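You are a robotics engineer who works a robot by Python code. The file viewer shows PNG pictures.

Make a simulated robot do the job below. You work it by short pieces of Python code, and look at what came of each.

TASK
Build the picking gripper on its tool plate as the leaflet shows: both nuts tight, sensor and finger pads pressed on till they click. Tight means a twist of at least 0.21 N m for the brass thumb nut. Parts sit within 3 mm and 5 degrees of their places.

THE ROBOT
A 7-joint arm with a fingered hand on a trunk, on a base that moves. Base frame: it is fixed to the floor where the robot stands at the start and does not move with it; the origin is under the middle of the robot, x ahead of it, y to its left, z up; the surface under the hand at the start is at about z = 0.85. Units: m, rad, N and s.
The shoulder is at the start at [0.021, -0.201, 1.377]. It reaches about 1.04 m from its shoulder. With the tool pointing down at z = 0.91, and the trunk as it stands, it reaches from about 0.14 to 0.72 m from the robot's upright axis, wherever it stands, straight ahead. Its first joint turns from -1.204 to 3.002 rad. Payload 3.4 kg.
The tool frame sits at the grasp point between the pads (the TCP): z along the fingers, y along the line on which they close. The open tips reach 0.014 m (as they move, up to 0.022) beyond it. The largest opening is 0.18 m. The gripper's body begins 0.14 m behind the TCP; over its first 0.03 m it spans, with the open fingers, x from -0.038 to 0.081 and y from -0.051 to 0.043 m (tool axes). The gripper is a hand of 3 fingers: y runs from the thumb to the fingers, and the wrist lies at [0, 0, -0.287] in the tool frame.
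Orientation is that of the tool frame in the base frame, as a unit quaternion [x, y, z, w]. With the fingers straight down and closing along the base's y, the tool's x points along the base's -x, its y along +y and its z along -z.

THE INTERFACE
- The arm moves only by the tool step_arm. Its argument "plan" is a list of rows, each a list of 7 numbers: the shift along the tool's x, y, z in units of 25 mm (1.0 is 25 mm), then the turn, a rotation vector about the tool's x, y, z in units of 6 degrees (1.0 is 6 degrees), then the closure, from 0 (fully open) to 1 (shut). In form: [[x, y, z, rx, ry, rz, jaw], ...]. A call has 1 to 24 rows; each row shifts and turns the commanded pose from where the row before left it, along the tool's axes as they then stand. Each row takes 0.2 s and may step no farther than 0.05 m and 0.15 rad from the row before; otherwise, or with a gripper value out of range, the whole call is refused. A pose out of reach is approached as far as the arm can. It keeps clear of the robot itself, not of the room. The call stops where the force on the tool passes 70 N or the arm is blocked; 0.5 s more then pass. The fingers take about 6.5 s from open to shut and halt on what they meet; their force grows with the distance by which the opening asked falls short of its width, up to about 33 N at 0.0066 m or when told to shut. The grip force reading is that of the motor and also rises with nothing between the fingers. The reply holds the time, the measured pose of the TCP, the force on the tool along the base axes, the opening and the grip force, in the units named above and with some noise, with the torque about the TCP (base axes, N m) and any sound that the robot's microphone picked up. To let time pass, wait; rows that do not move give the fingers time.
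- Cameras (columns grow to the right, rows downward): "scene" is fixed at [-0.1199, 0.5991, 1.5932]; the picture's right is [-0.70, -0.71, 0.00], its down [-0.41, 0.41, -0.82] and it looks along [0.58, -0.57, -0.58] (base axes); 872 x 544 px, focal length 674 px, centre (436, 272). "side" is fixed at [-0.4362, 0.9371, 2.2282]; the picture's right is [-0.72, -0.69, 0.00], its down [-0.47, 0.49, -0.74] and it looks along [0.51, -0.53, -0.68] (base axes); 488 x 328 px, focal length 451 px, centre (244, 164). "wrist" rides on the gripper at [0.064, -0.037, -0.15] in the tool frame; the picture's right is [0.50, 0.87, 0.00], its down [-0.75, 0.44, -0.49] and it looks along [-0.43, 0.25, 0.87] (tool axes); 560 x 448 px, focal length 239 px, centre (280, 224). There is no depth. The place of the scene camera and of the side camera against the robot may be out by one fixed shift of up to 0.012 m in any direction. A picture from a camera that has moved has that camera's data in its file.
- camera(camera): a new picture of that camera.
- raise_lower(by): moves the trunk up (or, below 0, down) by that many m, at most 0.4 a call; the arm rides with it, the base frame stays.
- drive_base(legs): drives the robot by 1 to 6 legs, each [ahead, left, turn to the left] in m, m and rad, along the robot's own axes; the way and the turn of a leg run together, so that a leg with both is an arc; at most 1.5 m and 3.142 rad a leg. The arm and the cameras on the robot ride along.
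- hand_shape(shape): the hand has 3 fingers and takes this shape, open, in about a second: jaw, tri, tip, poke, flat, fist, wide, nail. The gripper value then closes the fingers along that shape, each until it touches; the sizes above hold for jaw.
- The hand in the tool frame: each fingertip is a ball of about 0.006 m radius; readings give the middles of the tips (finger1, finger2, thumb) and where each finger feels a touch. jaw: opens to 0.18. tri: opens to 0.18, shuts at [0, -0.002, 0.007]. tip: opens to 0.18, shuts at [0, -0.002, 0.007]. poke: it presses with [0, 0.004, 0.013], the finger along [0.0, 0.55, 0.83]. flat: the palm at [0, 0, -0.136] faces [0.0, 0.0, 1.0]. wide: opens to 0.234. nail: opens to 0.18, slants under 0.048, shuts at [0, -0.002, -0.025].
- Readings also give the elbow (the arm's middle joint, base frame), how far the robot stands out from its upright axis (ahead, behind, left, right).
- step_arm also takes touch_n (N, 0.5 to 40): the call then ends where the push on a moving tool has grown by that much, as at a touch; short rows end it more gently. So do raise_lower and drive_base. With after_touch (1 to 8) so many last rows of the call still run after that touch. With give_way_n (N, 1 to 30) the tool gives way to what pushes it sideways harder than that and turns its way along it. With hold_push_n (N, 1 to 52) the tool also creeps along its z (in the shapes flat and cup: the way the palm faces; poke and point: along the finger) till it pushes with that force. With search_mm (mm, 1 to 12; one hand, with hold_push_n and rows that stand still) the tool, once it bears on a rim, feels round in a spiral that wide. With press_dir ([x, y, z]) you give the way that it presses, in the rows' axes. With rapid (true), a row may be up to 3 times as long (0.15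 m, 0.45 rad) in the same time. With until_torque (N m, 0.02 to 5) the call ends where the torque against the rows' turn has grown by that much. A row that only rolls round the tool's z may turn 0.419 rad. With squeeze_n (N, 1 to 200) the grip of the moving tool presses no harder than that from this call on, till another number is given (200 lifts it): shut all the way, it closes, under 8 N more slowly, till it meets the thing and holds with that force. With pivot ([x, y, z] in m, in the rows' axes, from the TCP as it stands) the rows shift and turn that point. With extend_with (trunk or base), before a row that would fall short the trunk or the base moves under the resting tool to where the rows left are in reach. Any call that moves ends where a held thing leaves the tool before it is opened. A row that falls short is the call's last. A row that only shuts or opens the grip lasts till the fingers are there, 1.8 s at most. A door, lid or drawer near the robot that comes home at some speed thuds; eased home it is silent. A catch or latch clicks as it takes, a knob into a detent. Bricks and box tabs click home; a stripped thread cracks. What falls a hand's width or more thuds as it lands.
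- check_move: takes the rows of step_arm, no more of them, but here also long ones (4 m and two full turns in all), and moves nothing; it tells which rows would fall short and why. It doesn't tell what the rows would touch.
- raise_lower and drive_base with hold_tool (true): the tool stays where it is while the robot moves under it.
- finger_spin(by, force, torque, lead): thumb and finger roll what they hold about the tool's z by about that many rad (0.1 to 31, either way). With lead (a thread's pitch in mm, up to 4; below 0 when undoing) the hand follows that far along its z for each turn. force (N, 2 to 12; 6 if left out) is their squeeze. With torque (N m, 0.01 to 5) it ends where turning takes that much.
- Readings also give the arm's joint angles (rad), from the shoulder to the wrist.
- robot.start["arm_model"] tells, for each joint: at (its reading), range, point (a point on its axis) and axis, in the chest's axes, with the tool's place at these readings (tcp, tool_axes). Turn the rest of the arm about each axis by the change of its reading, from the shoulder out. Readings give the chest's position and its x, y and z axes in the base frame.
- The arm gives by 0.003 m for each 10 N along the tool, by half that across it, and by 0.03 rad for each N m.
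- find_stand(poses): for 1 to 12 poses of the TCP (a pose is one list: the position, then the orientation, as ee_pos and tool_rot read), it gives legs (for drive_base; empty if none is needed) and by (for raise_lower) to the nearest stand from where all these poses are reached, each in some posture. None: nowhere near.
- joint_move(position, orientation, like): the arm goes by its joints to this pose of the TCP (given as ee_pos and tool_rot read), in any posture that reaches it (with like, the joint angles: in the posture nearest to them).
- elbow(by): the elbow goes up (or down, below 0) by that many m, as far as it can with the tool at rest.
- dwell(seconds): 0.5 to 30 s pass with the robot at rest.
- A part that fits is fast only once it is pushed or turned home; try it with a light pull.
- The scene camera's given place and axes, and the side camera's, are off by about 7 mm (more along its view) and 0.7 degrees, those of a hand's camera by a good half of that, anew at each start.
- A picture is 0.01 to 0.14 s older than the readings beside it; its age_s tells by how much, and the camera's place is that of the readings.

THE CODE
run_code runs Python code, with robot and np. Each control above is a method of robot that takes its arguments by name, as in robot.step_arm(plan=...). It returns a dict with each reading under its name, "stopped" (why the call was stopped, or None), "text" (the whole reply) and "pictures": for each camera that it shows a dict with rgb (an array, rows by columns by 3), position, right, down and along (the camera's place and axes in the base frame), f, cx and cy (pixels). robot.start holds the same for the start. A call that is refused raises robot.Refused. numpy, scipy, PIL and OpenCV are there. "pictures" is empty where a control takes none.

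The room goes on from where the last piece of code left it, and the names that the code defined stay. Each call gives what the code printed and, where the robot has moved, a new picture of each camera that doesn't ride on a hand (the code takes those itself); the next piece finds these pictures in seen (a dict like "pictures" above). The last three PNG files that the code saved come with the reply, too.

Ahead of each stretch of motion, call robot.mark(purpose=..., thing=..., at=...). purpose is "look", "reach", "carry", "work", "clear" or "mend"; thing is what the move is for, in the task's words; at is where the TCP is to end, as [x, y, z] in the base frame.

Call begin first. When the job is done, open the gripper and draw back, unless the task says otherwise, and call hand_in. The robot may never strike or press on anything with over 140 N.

Request:
begin()

```text
The code runs in /workdir/runs/start0.
clock: 0.0
ee_pos: [0.3329, -0.5487, 1.2191]
tool_rot: [0.0, 1.0, 0.0, 0.001]
contact_force: [0.3, -0.2, -0.4]
wrist_torque: [0.01, -0.02, 0.0]
opening: 0.1798
grasp_force: 0.0
shape: jaw
fingertips: [[0.0828, 0.0485, 0.007], [-0.0835, 0.0478, 0.0077], [-0.0003, -0.0959, 0.0069]]
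joint angles: [0.604, 1.922, -0.543, 1.735, -1.279, 1.607, 1.55]
elbow: [-0.0234, -0.5699, 1.4893]
trunk travel left (down, up): [-0.482, 0.06]
robot x, y, heading: [0.0028, 0.0008, -0.0]
stands out: [0.426, 0.257, 0.238, 0.674]
chest position: [0.0016, -0.0091, 1.3765]
chest axes: [[1.0, 0.0, -0.0029], [0.0, 1.0, 0.0065], [0.0029, -0.0065, 1.0]]
at 0 s; pictures: scene, side
```

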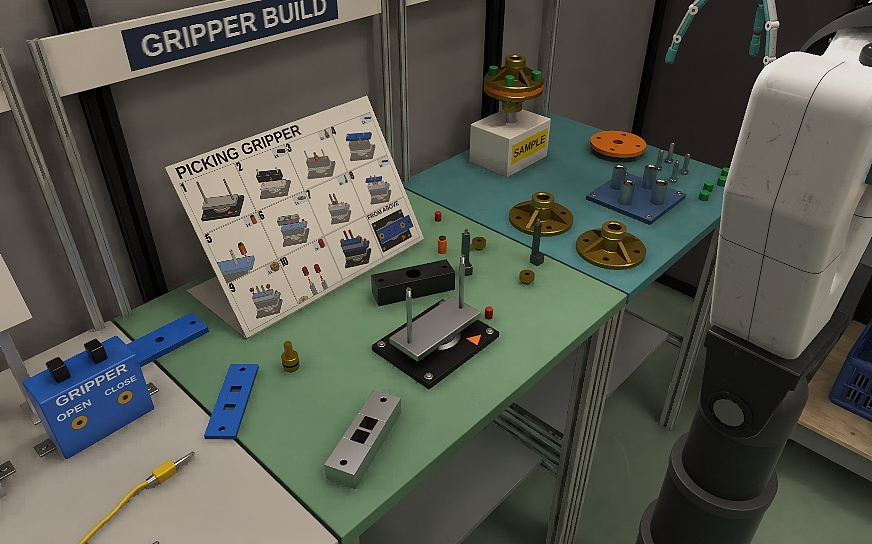

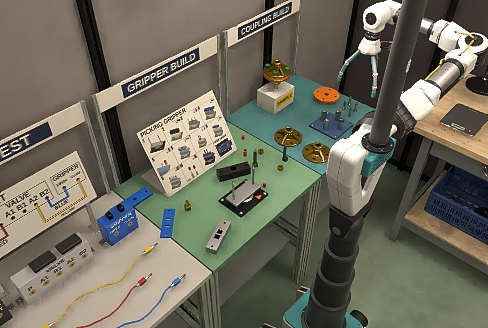

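```python
from PIL import Image
import cv2, os
print(robot.start.keys())
print(robot.start['text'])
print(robot.start['arm_model'])
P=robot.start['pictures']
for k,v in P.items():
    print(k,{a:b for a,b in v.items() if a!='rgb'})
def crop(img,x0,y0,x1,y1,s,name):
    im=Image.fromarray(np.asarray(img).astype(np.uint8)).crop((x0,y0,x1,y1))
    im=im.resize((int((x1-x0)*s),int((y1-y0)*s)),Image.LANCZOS)
    im.save(name)
sc=P['scene']['rgb']
crop(sc,155,85,435,345,5,'leaf.png')
crop(sc,340,190,570,400,6,'parts.png')
w=robot.camera(camera='wrist')
print({a:b for a,b in w['pictures']['wrist'].items() if a!='rgb'})
Image.fromarray(w['pictures']['wrist']['rgb']).save('w.png')
```

```text
dict_keys(['stopped', 'text', 'clock', 'ee_pos', 'tool_rot', 'contact_force', 'wrist_torque', 'opening', 'grasp_force', 'shape', 'fingertips', 'joint angles', 'elbow', 'trunk travel left (down, up)', 'robot x, y, heading', 'stands out', 'chest position', 'chest axes', 'pictures', 'arm_model'])
clock: 0.0
ee_pos: [0.3329, -0.5487, 1.2191]
tool_rot: [0.0, 1.0, 0.0, 0.001]
contact_force: [0.3, -0.2, -0.4]
wrist_torque: [0.01, -0.02, 0.0]
opening: 0.1798
grasp_force: 0.0
shape: jaw
fingertips: [[0.0828, 0.0485, 0.007], [-0.0835, 0.0478, 0.0077], [-0.0003, -0.0959, 0.0069]]
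joint angles: [0.604, 1.922, -0.543, 1.735, -1.279, 1.607, 1.55]
elbow: [-0.0234, -0.5699, 1.4893]
trunk travel left (down, up): [-0.482, 0.06]
robot x, y, heading: [0.0028, 0.0008, -0.0]
stands out: [0.426, 0.257, 0.238, 0.674]
chest position: [0.0016, -0.0091, 1.3765]
chest axes: [[1.0, 0.0, -0.0029], [0.0, 1.0, 0.0065], [0.0029, -0.0065, 1.0]]
{'at': [0.60336, 1.92248, -0.5428, 1.73573, -1.27863, 1.6071, 1.54915], 'range': [[-1.15192, 2.96706], [-0.40143, 2.56563], [-2.56563, 2.56563], [0.03491, 2.51327], [-2.86234, 2.86234], [-2.00713, 2.00713], [-3.00197, 3.00197]], 'point': [[0.0187, -0.1171, 0.0014], [0.0187, -0.192, 0.0018], [-0.0039, -0.3002, 0.0353], [-0.0252, -0.5582, 0.1161], [0.0873, -0.5913, 0.1303], [0.3301, -0.53, 0.1391], [0.3302, -0.5308, 0.0841]], 'axis': [[0.0, -1.0, 0.0065], [-0.8229, -0.0037, -0.5682], [-0.1957, -0.9369, 0.2896], [-0.0317, 0.3012, 0.953], [0.999, -0.0212, 0.0399], [0.0217, 0.9997, -0.013], [0.0034, -0.013, -0.9999]], 'slides': [False, False, False, False, False, False, False], 'tcp': [0.331, -0.5338, -0.1481], 'tool_axes': [[-1.0, 0.0, -0.0034], [0.0001, 0.9999, -0.013], [0.0034, -0.013, -0.9999]]}
scene {'position': array([-0.1199,  0.5991,  1.5932]), 'right': array([-0.7047, -0.7095,  0.    ]), 'down': array([-0.4101,  0.4073, -0.816 ]), 'along': array([ 0.579, -0.575, -0.578]), 'f': 674.3, 'cx': 436.0, 'cy': 272.0, 'age_s': 0.088}
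wrist {'position': array([ 0.2704, -0.5883,  1.3695]), 'right': array([-0.5008,  0.8656,  0.0021]), 'down': array([0.7543, 0.4351, 0.4916]), 'along': array([ 0.4246,  0.2478, -0.8709]), 'f': 238.6, 'cx': 280.0, 'cy': 224.0, 'age_s': 0.028}
side {'position': array([-0.4362,  0.9371,  2.2282]), 'right': array([-0.7192, -0.6948,  0.    ]), 'down': array([-0.4708,  0.4873, -0.7355]), 'along': array([ 0.511 , -0.5289, -0.6776]), 'f': 450.6, 'cx': 244.0, 'cy': 164.0, 'age_s': 0.072}
{'position': array([ 0.2704, -0.5883,  1.3695]), 'right': array([-0.5008,  0.8656,  0.0021]), 'down': array([0.7543, 0.4351, 0.4916]), 'along': array([ 0.4246,  0.2478, -0.8709]), 'f': 238.6, 'cx': 280.0, 'cy': 224.0, 'age_s': 0.028}
at 0 s; pictures: leaf.png, parts.png, w.png
```

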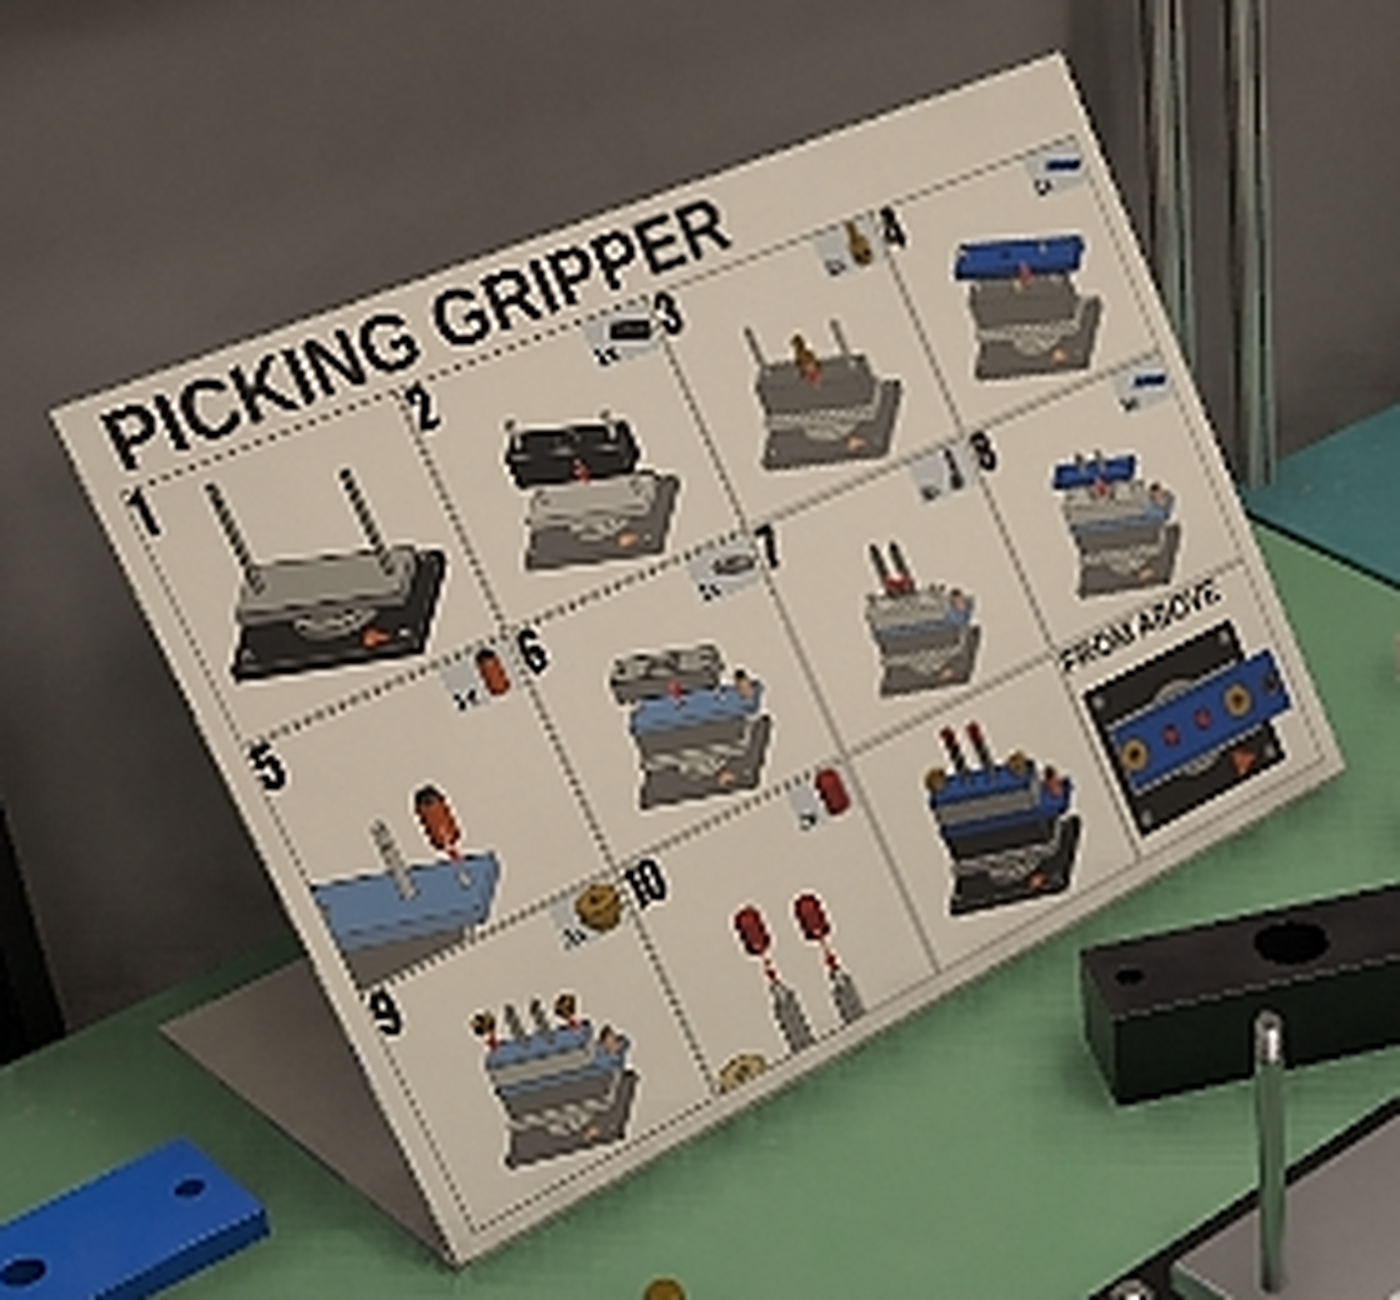

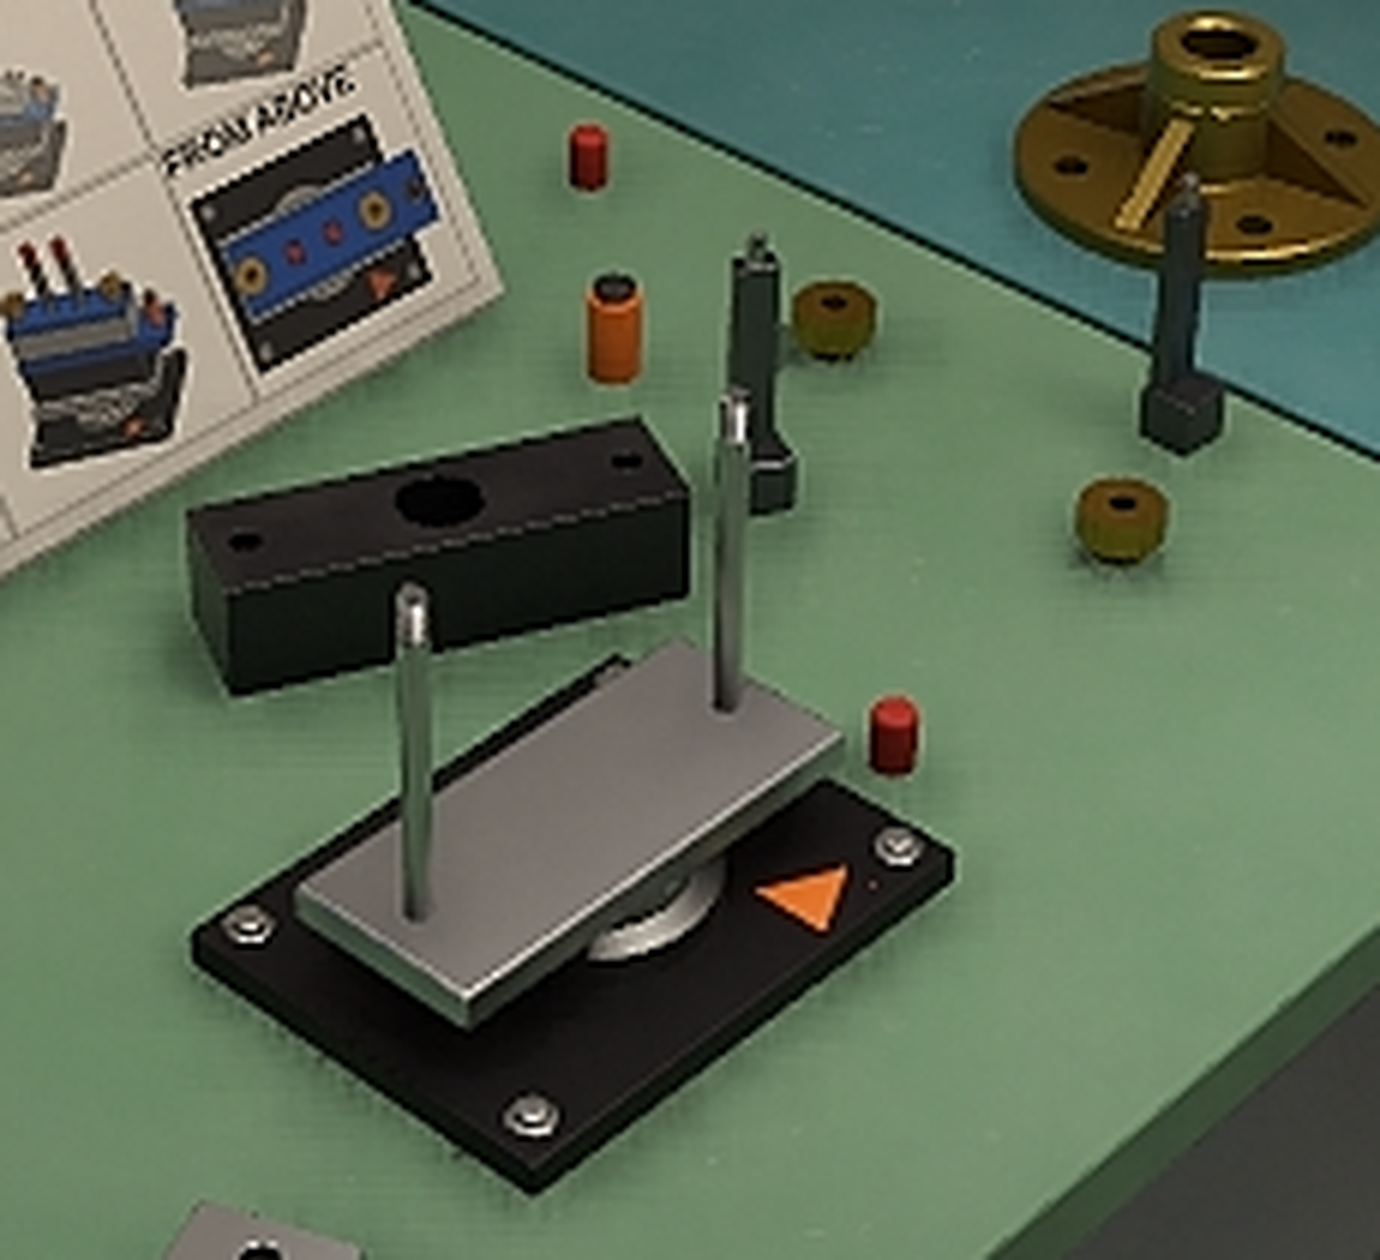

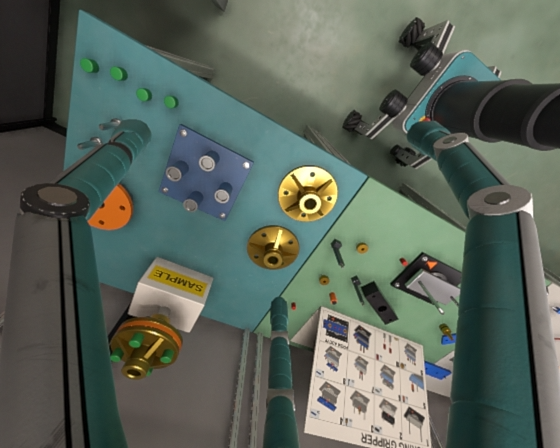

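```python
def avgpic(cam,n=8):
    L=[robot.camera(camera=cam)['pictures'][cam] for i in range(n)]
    p=dict(L[-1]); p['rgb']=np.mean([l['rgb'].astype(float) for l in L],0)
    return p
S0=avgpic('scene',12); D0=avgpic('side',12); W0=avgpic('wrist',8)
def crop(img,x0,y0,x1,y1,s,name,gamma=1.0,grid=0):
    a=np.clip(np.asarray(img,float),0,255)
    a=255*(a/255)**gamma
    a=a[y0:y1,x0:x1].astype(np.float32)
    a=cv2.resize(a,None,fx=s,fy=s,interpolation=cv2.INTER_CUBIC)
    a=np.clip(a,0,255).astype(np.uint8).copy()
    if grid:
        for x in range((x0//grid+1)*grid,x1,grid):
            X=int((x-x0)*s); cv2.line(a,(X,0),(X,8),(255,255,0),1); cv2.putText(a,str(x),(X-12,20),0,0.4,(255,255,0),1)
        for y in range((y0//grid+1)*grid,y1,grid):
            Y=int((y-y0)*s); cv2.line(a,(0,Y),(8,Y),(255,255,0),1); cv2.putText(a,str(y),(10,Y+4),0,0.4,(255,255,0),1)
    if name: Image.fromarray(a).save(name)
    return a
crop(S0['rgb'],110,300,420,500,4.5,'p1.png',0.75)
crop(S0['rgb'],420,200,560,330,10,'p2.png',0.6)
# rectify leaflet
src=np.float32([[165,167],[367,95],[423.5,238.5],[246.5,338]])
dst=np.float32([[0,0],[1500,0],[1500,1150],[0,1150]])
H=cv2.getPerspectiveTransform(src-0.5,dst)
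a=cv2.warpPerspective(S0['rgb'].astype(np.float32),H,(1500,1150),flags=cv2.INTER_CUBIC)
Image.fromarray(np.clip(a*1.25,0,255).astype(np.uint8)).save('leaf.png')
print(robot.camera(camera='side')['text'])
```

```text
taken
at 0 s; pictures: p1.png, p2.png, leaf.png
```

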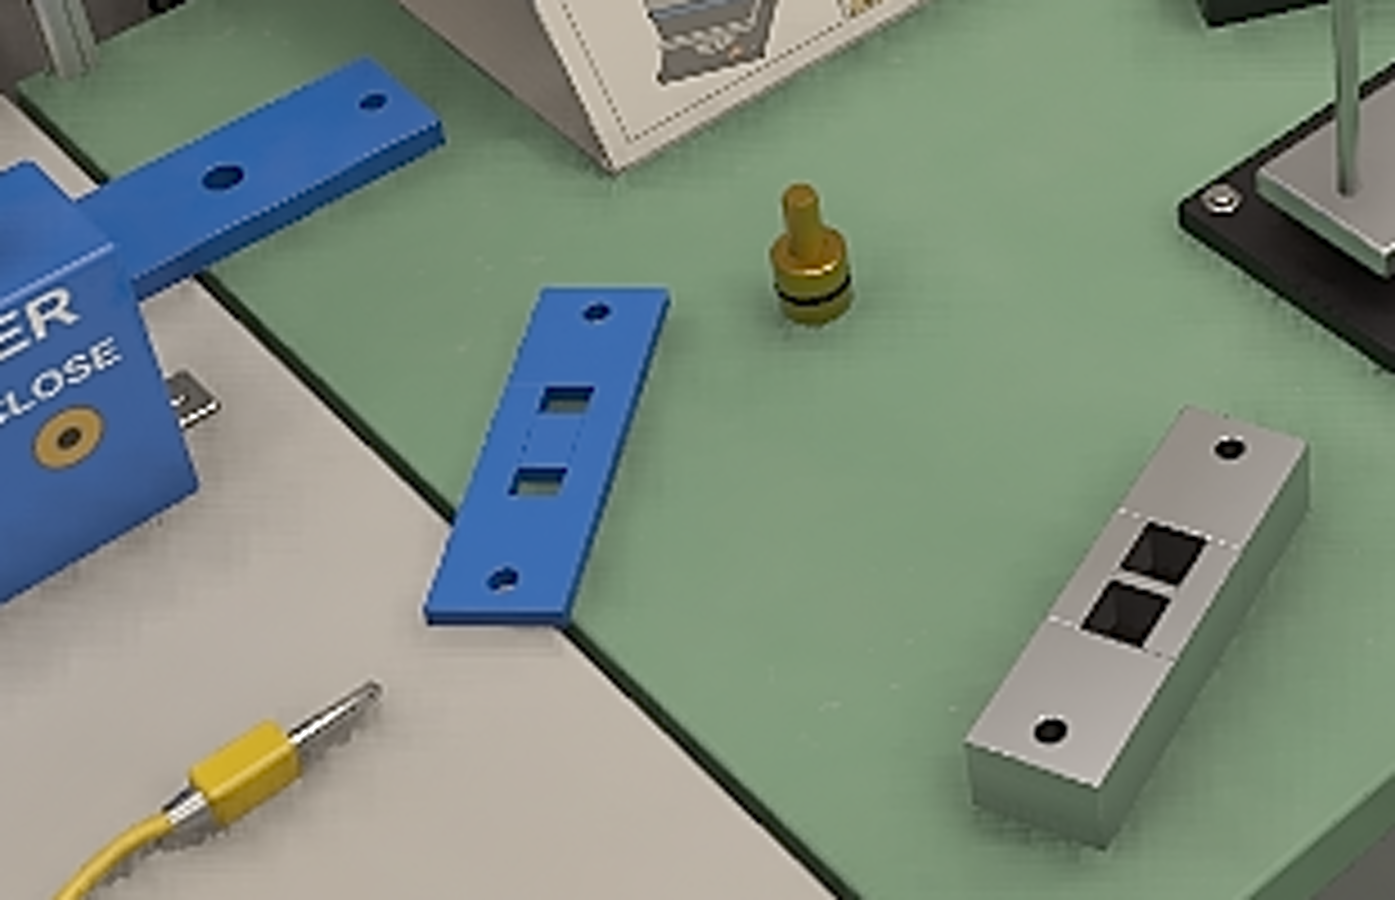

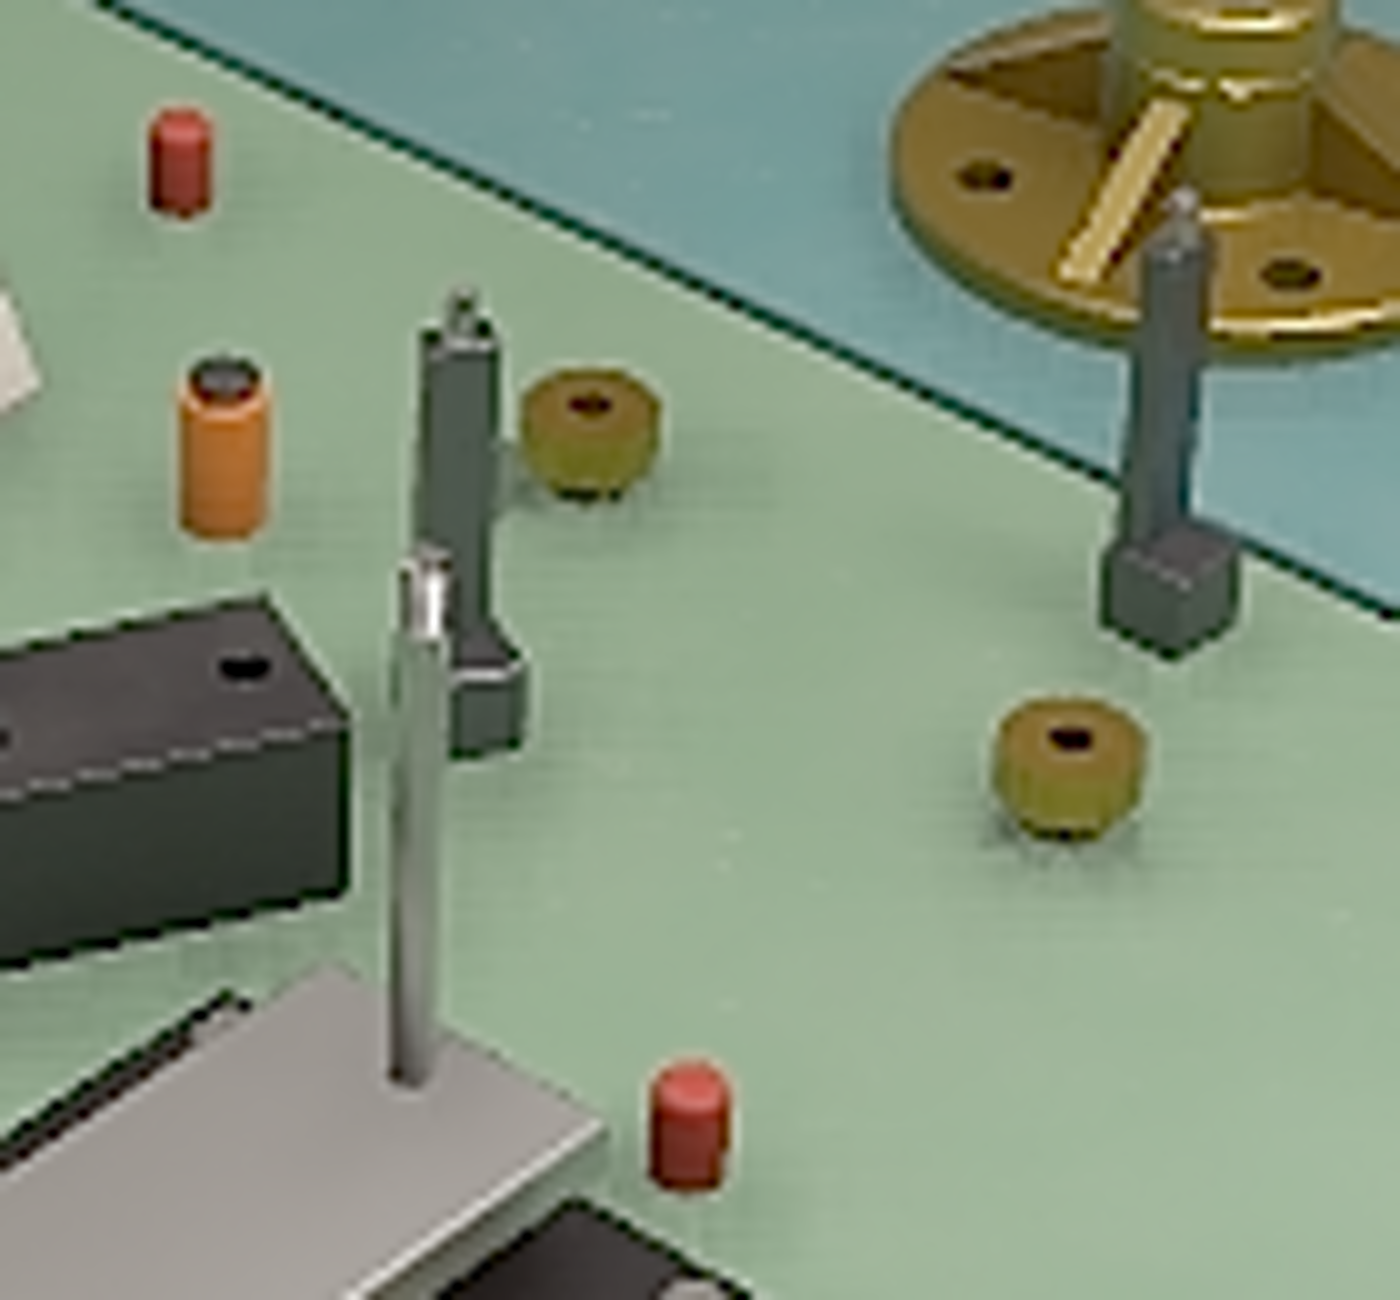

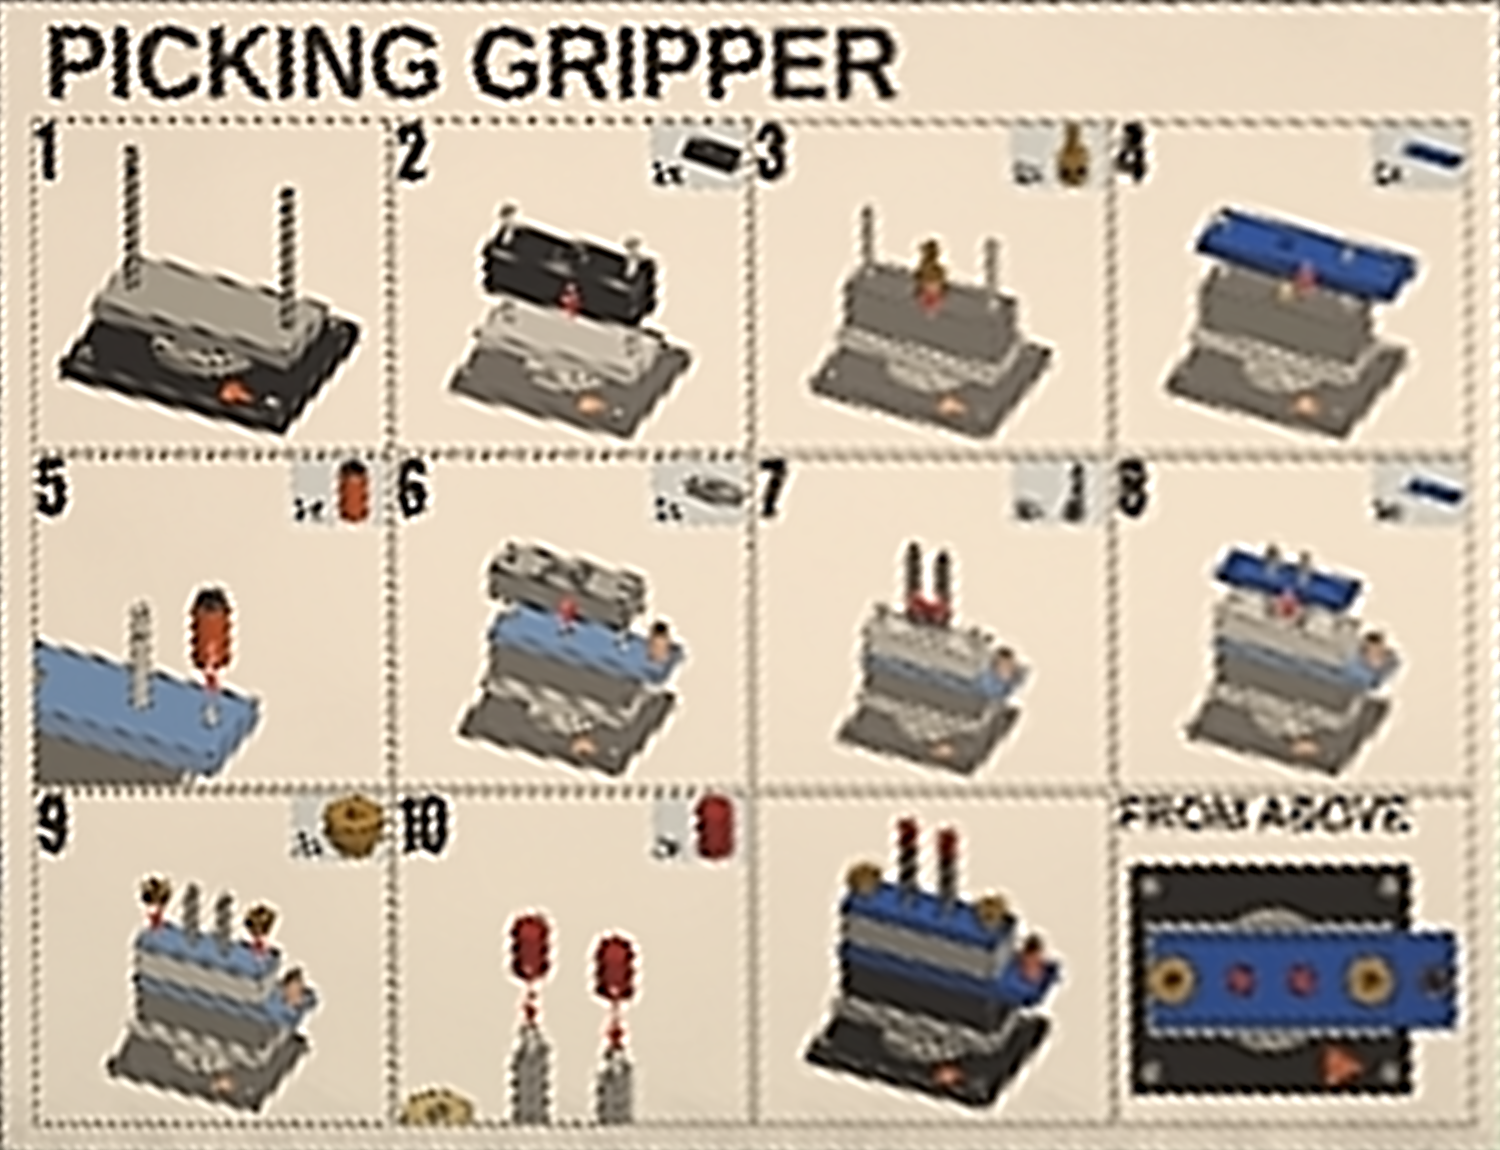

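```python
from scipy.spatial.transform import Rotation as R
from scipy.optimize import least_squares
np.set_printoptions(precision=4,suppress=True,linewidth=160)
def ray(p,u,v):
    d=np.array(p['along'])+np.array(p['right'])*(u-p['cx'])/p['f']+np.array(p['down'])*(v-p['cy'])/p['f']
    return np.array(p['position'],float),d/np.linalg.norm(d)
def onz(p,u,v,z):
    o,d=ray(p,u,v); return o+d*(z-o[2])/d[2]
def proj(p,X):
    X=np.asarray(X,float)-p['position']
    z=X@p['along']
    return np.stack([p['cx']+p['f']*(X@p['right'])/z,p['cy']+p['f']*(X@p['down'])/z],-1)
def tri(obs):
    A=np.zeros((3,3));b=np.zeros(3)
    for p,u,v in obs:
        o,d=ray(p,u,v);M=np.eye(3)-np.outer(d,d);A+=M;b+=M@o
    X=np.linalg.solve(A,b)
    return X,[np.round(proj(p,X)-[u,v],2) for p,u,v in obs]
def topdown(p,z,x0,x1,y0,y1,res,name=None,gamma=0.8,step=0.05):
    # up = +x, left = +y
    xs=np.arange(x1,x0,-res)-res/2; ys=np.arange(y1,y0,-res)-res/2
    X,Y=np.meshgrid(xs,ys,indexing='ij')
    uv=proj(p,np.stack([X,Y,np.full_like(X,z)],-1)).astype(np.float32)-0.5
    a=cv2.remap(np.asarray(p['rgb'],np.float32),uv[...,0],uv[...,1],cv2.INTER_CUBIC)
    a=(255*(np.clip(a,0,255)/255)**gamma).astype(np.uint8).copy()
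    for x in np.arange(np.ceil(x0/step)*step,x1,step):
        r=int((x1-x)/res); cv2.line(a,(0,r),(10,r),(255,255,0),1); cv2.putText(a,'%.3f'%x,(12,r+4),0,0.4,(255,255,0),1)
        for y in np.arange(np.ceil(y0/step)*step,y1,step):
            c=int((y1-y)/res); cv2.drawMarker(a,(c,r),(255,255,0),0,5,1)
    for y in np.arange(np.ceil(y0/step)*step,y1,step):
        c=int((y1-y)/res); cv2.line(a,(c,0),(c,10),(255,255,0),1); cv2.putText(a,'%.3f'%y,(c-20,22),0,0.4,(255,255,0),1)
    if name: Image.fromarray(a).save(name)
    return a
topdown(S0,0.85,0.2,0.85,-0.4,0.45,0.0006,'t1.png')
topdown(W0,0.85,0.2,0.85,-0.4,0.45,0.0006,'t2.png')
crop(D0['rgb'],90,130,300,270,6.5,'t3.png',0.8,10);
```

```text
at 0 s; pictures: t1.png, t2.png, t3.png
```

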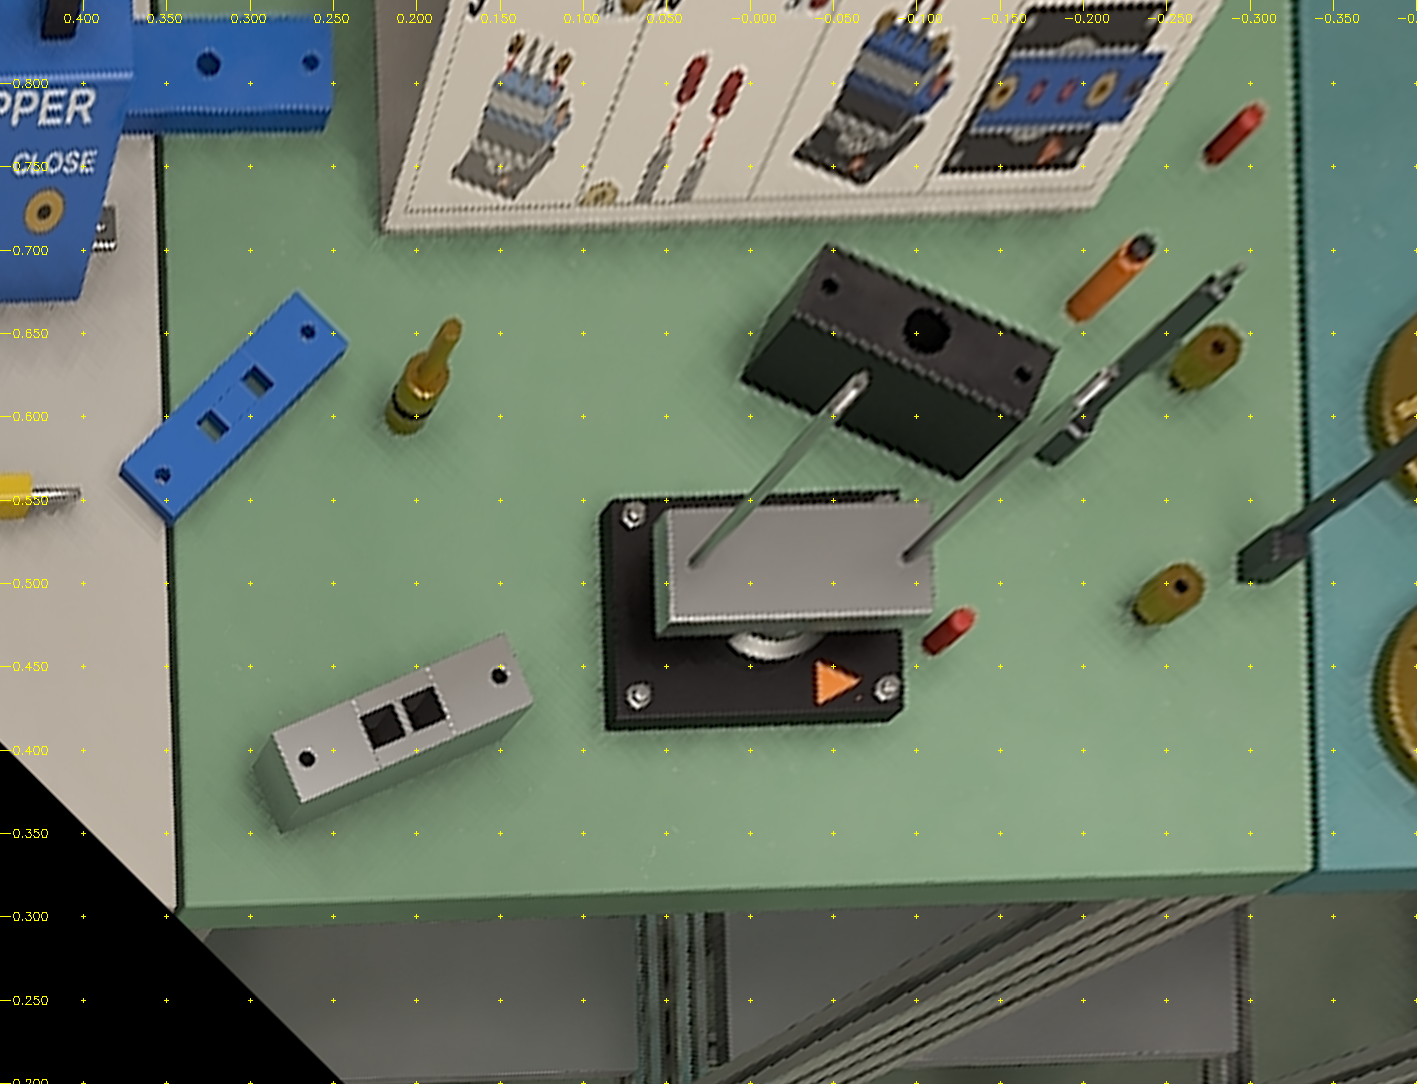

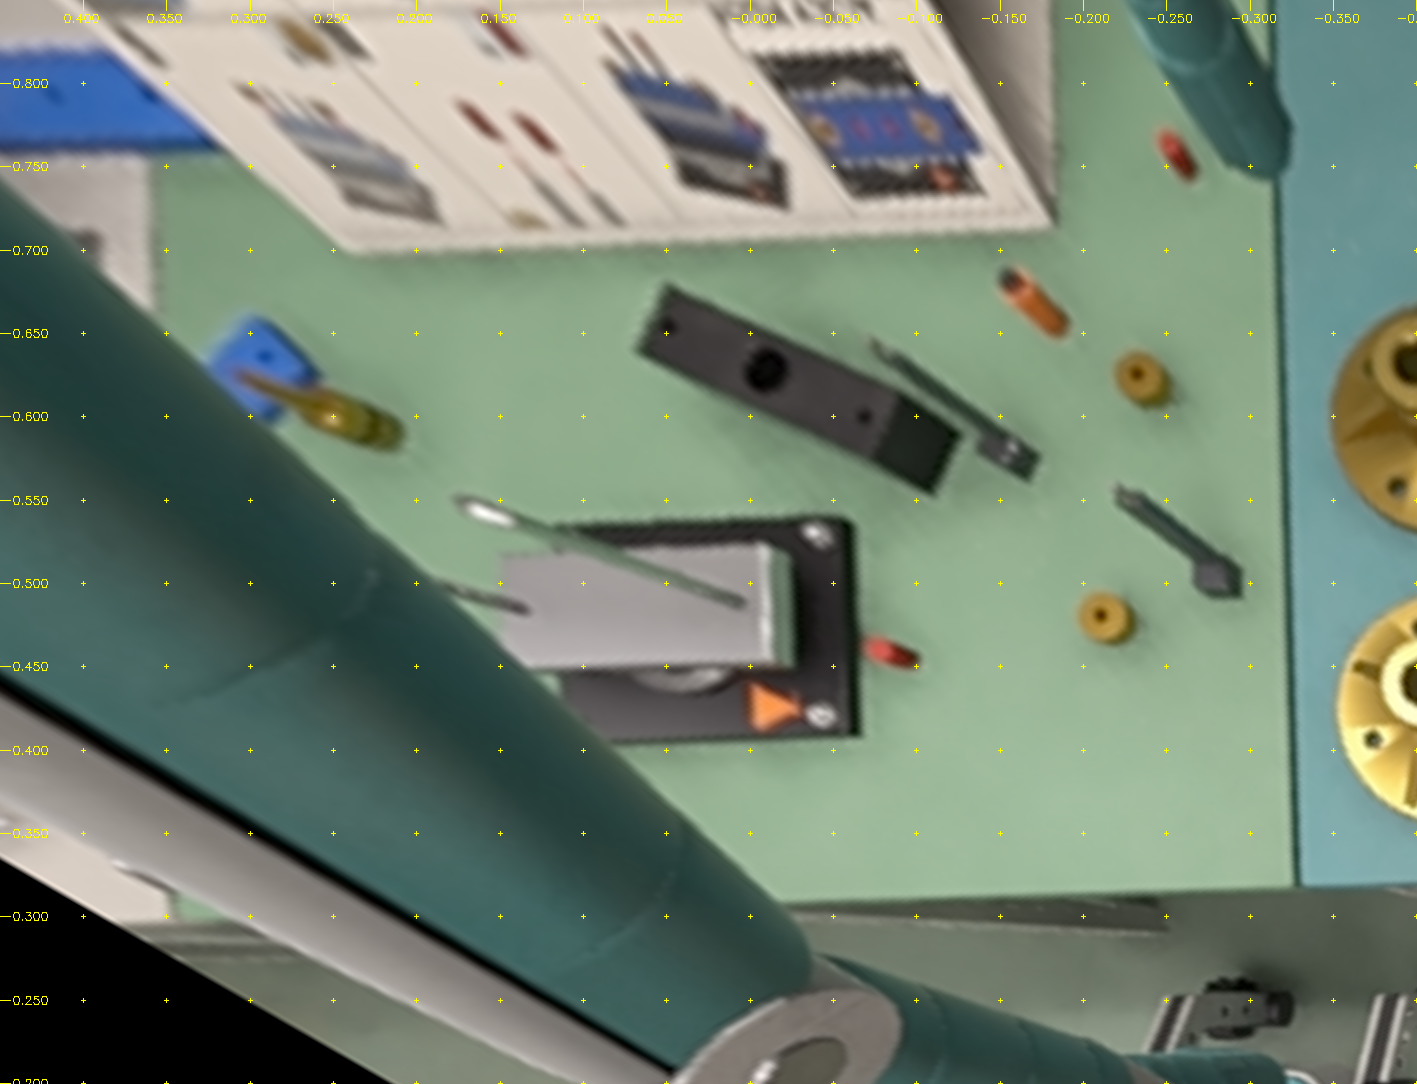

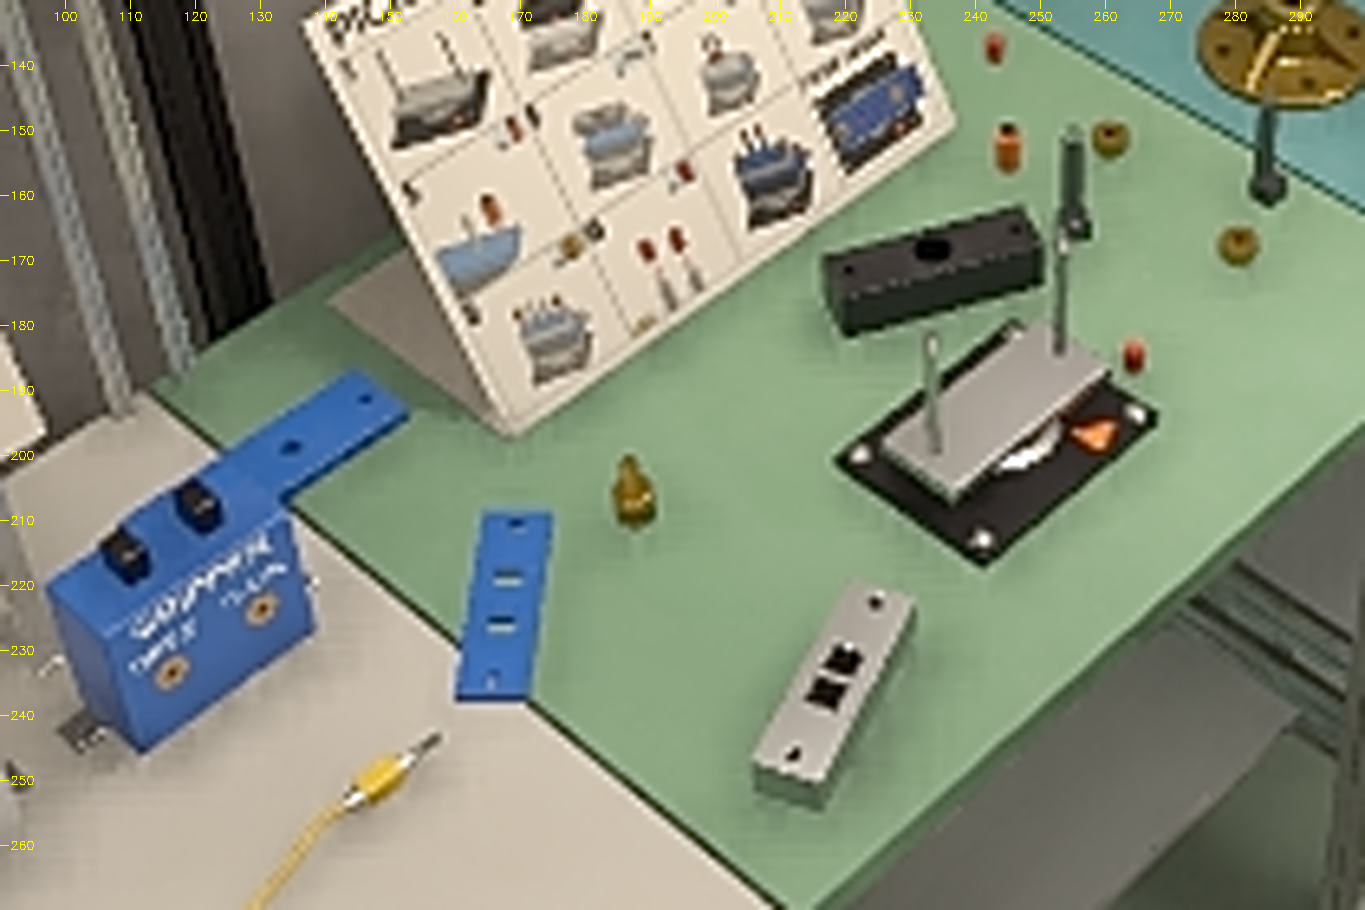

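```python
crop(D0['rgb'],320,0,488,130,8,'h1.png',0.8,10);
crop(W0['rgb'],0,0,560,448,2.5,'h2.png',0.8,20);
crop(S0['rgb'],650,0,800,80,9,'h3.png',0.8,10);
for i in range(3):
    r=robot.camera(camera='wrist'); print(r.keys(), r['pictures']['wrist']['position'], r['pictures']['wrist']['right'])
AM=robot.start['arm_model']
def Rz(psi): # tool pointing down, turned by psi (deg) about base z
    return R.from_euler('z',psi,degrees=True)*R.from_quat([0,1,0,0])
def pose(p,psi): return list(map(float,p))+list(map(float,Rz(psi).as_quat()))
for nm,ps in dict(black=[pose([.6,-.06,.88],66)],asm90=[pose([.475,.01,.93],92),pose([.475,.01,1.13],92)],asm270=[pose([.475,.01,.93],272),pose([.475,.01,1.13],272)],
   piston=[pose([.595,.21,.88],90)],long90=[pose([.785,.34,.865],92)],long270=[pose([.785,.34,.865],272)],cover=[pose([.6,.32,.865],135)],grey=[pose([.4,.22,.87],113)],pad=[pose([.75,-.27,.87],0)],sens=[pose([.66,-.19,.87],90)]).items():
    print(nm,robot.find_stand(poses=ps)['text'])
```

```text
dict_keys(['stopped', 'text', 'taken', 'pictures']) [ 0.2704 -0.5883  1.3695] [-0.5008  0.8656  0.0021]
dict_keys(['stopped', 'text', 'taken', 'pictures']) [ 0.2704 -0.5883  1.3695] [-0.5008  0.8656  0.0021]
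dict_keys(['stopped', 'text', 'taken', 'pictures']) [ 0.2704 -0.5883  1.3695] [-0.5008  0.8656  0.0021]
black legs: []
by: -0.1
asm90 legs: []
by: 0.0
asm270 legs: []
by: 0.0
piston legs: [[0.075, 0.075, 0.0]]
by: -0.1
long90 legs: [[0.15, 0.15, 0.0], [0.0, 0.0, 0.524]]
by: -0.2
long270 legs: [[0.15, 0.15, 0.0], [0.0, 0.0, 0.524]]
by: -0.2
cover legs: [[0.225, 0.075, 0.0]]
by: -0.1
grey legs: []
by: 0.0
pad legs: [[0.15, 0.0, 0.0]]
by: -0.1
sens legs: [[0.075, 0.0, 0.0]]
by: 0.0
at 0 s; pictures: scene, side, h1.png, h2.png, h3.png
```

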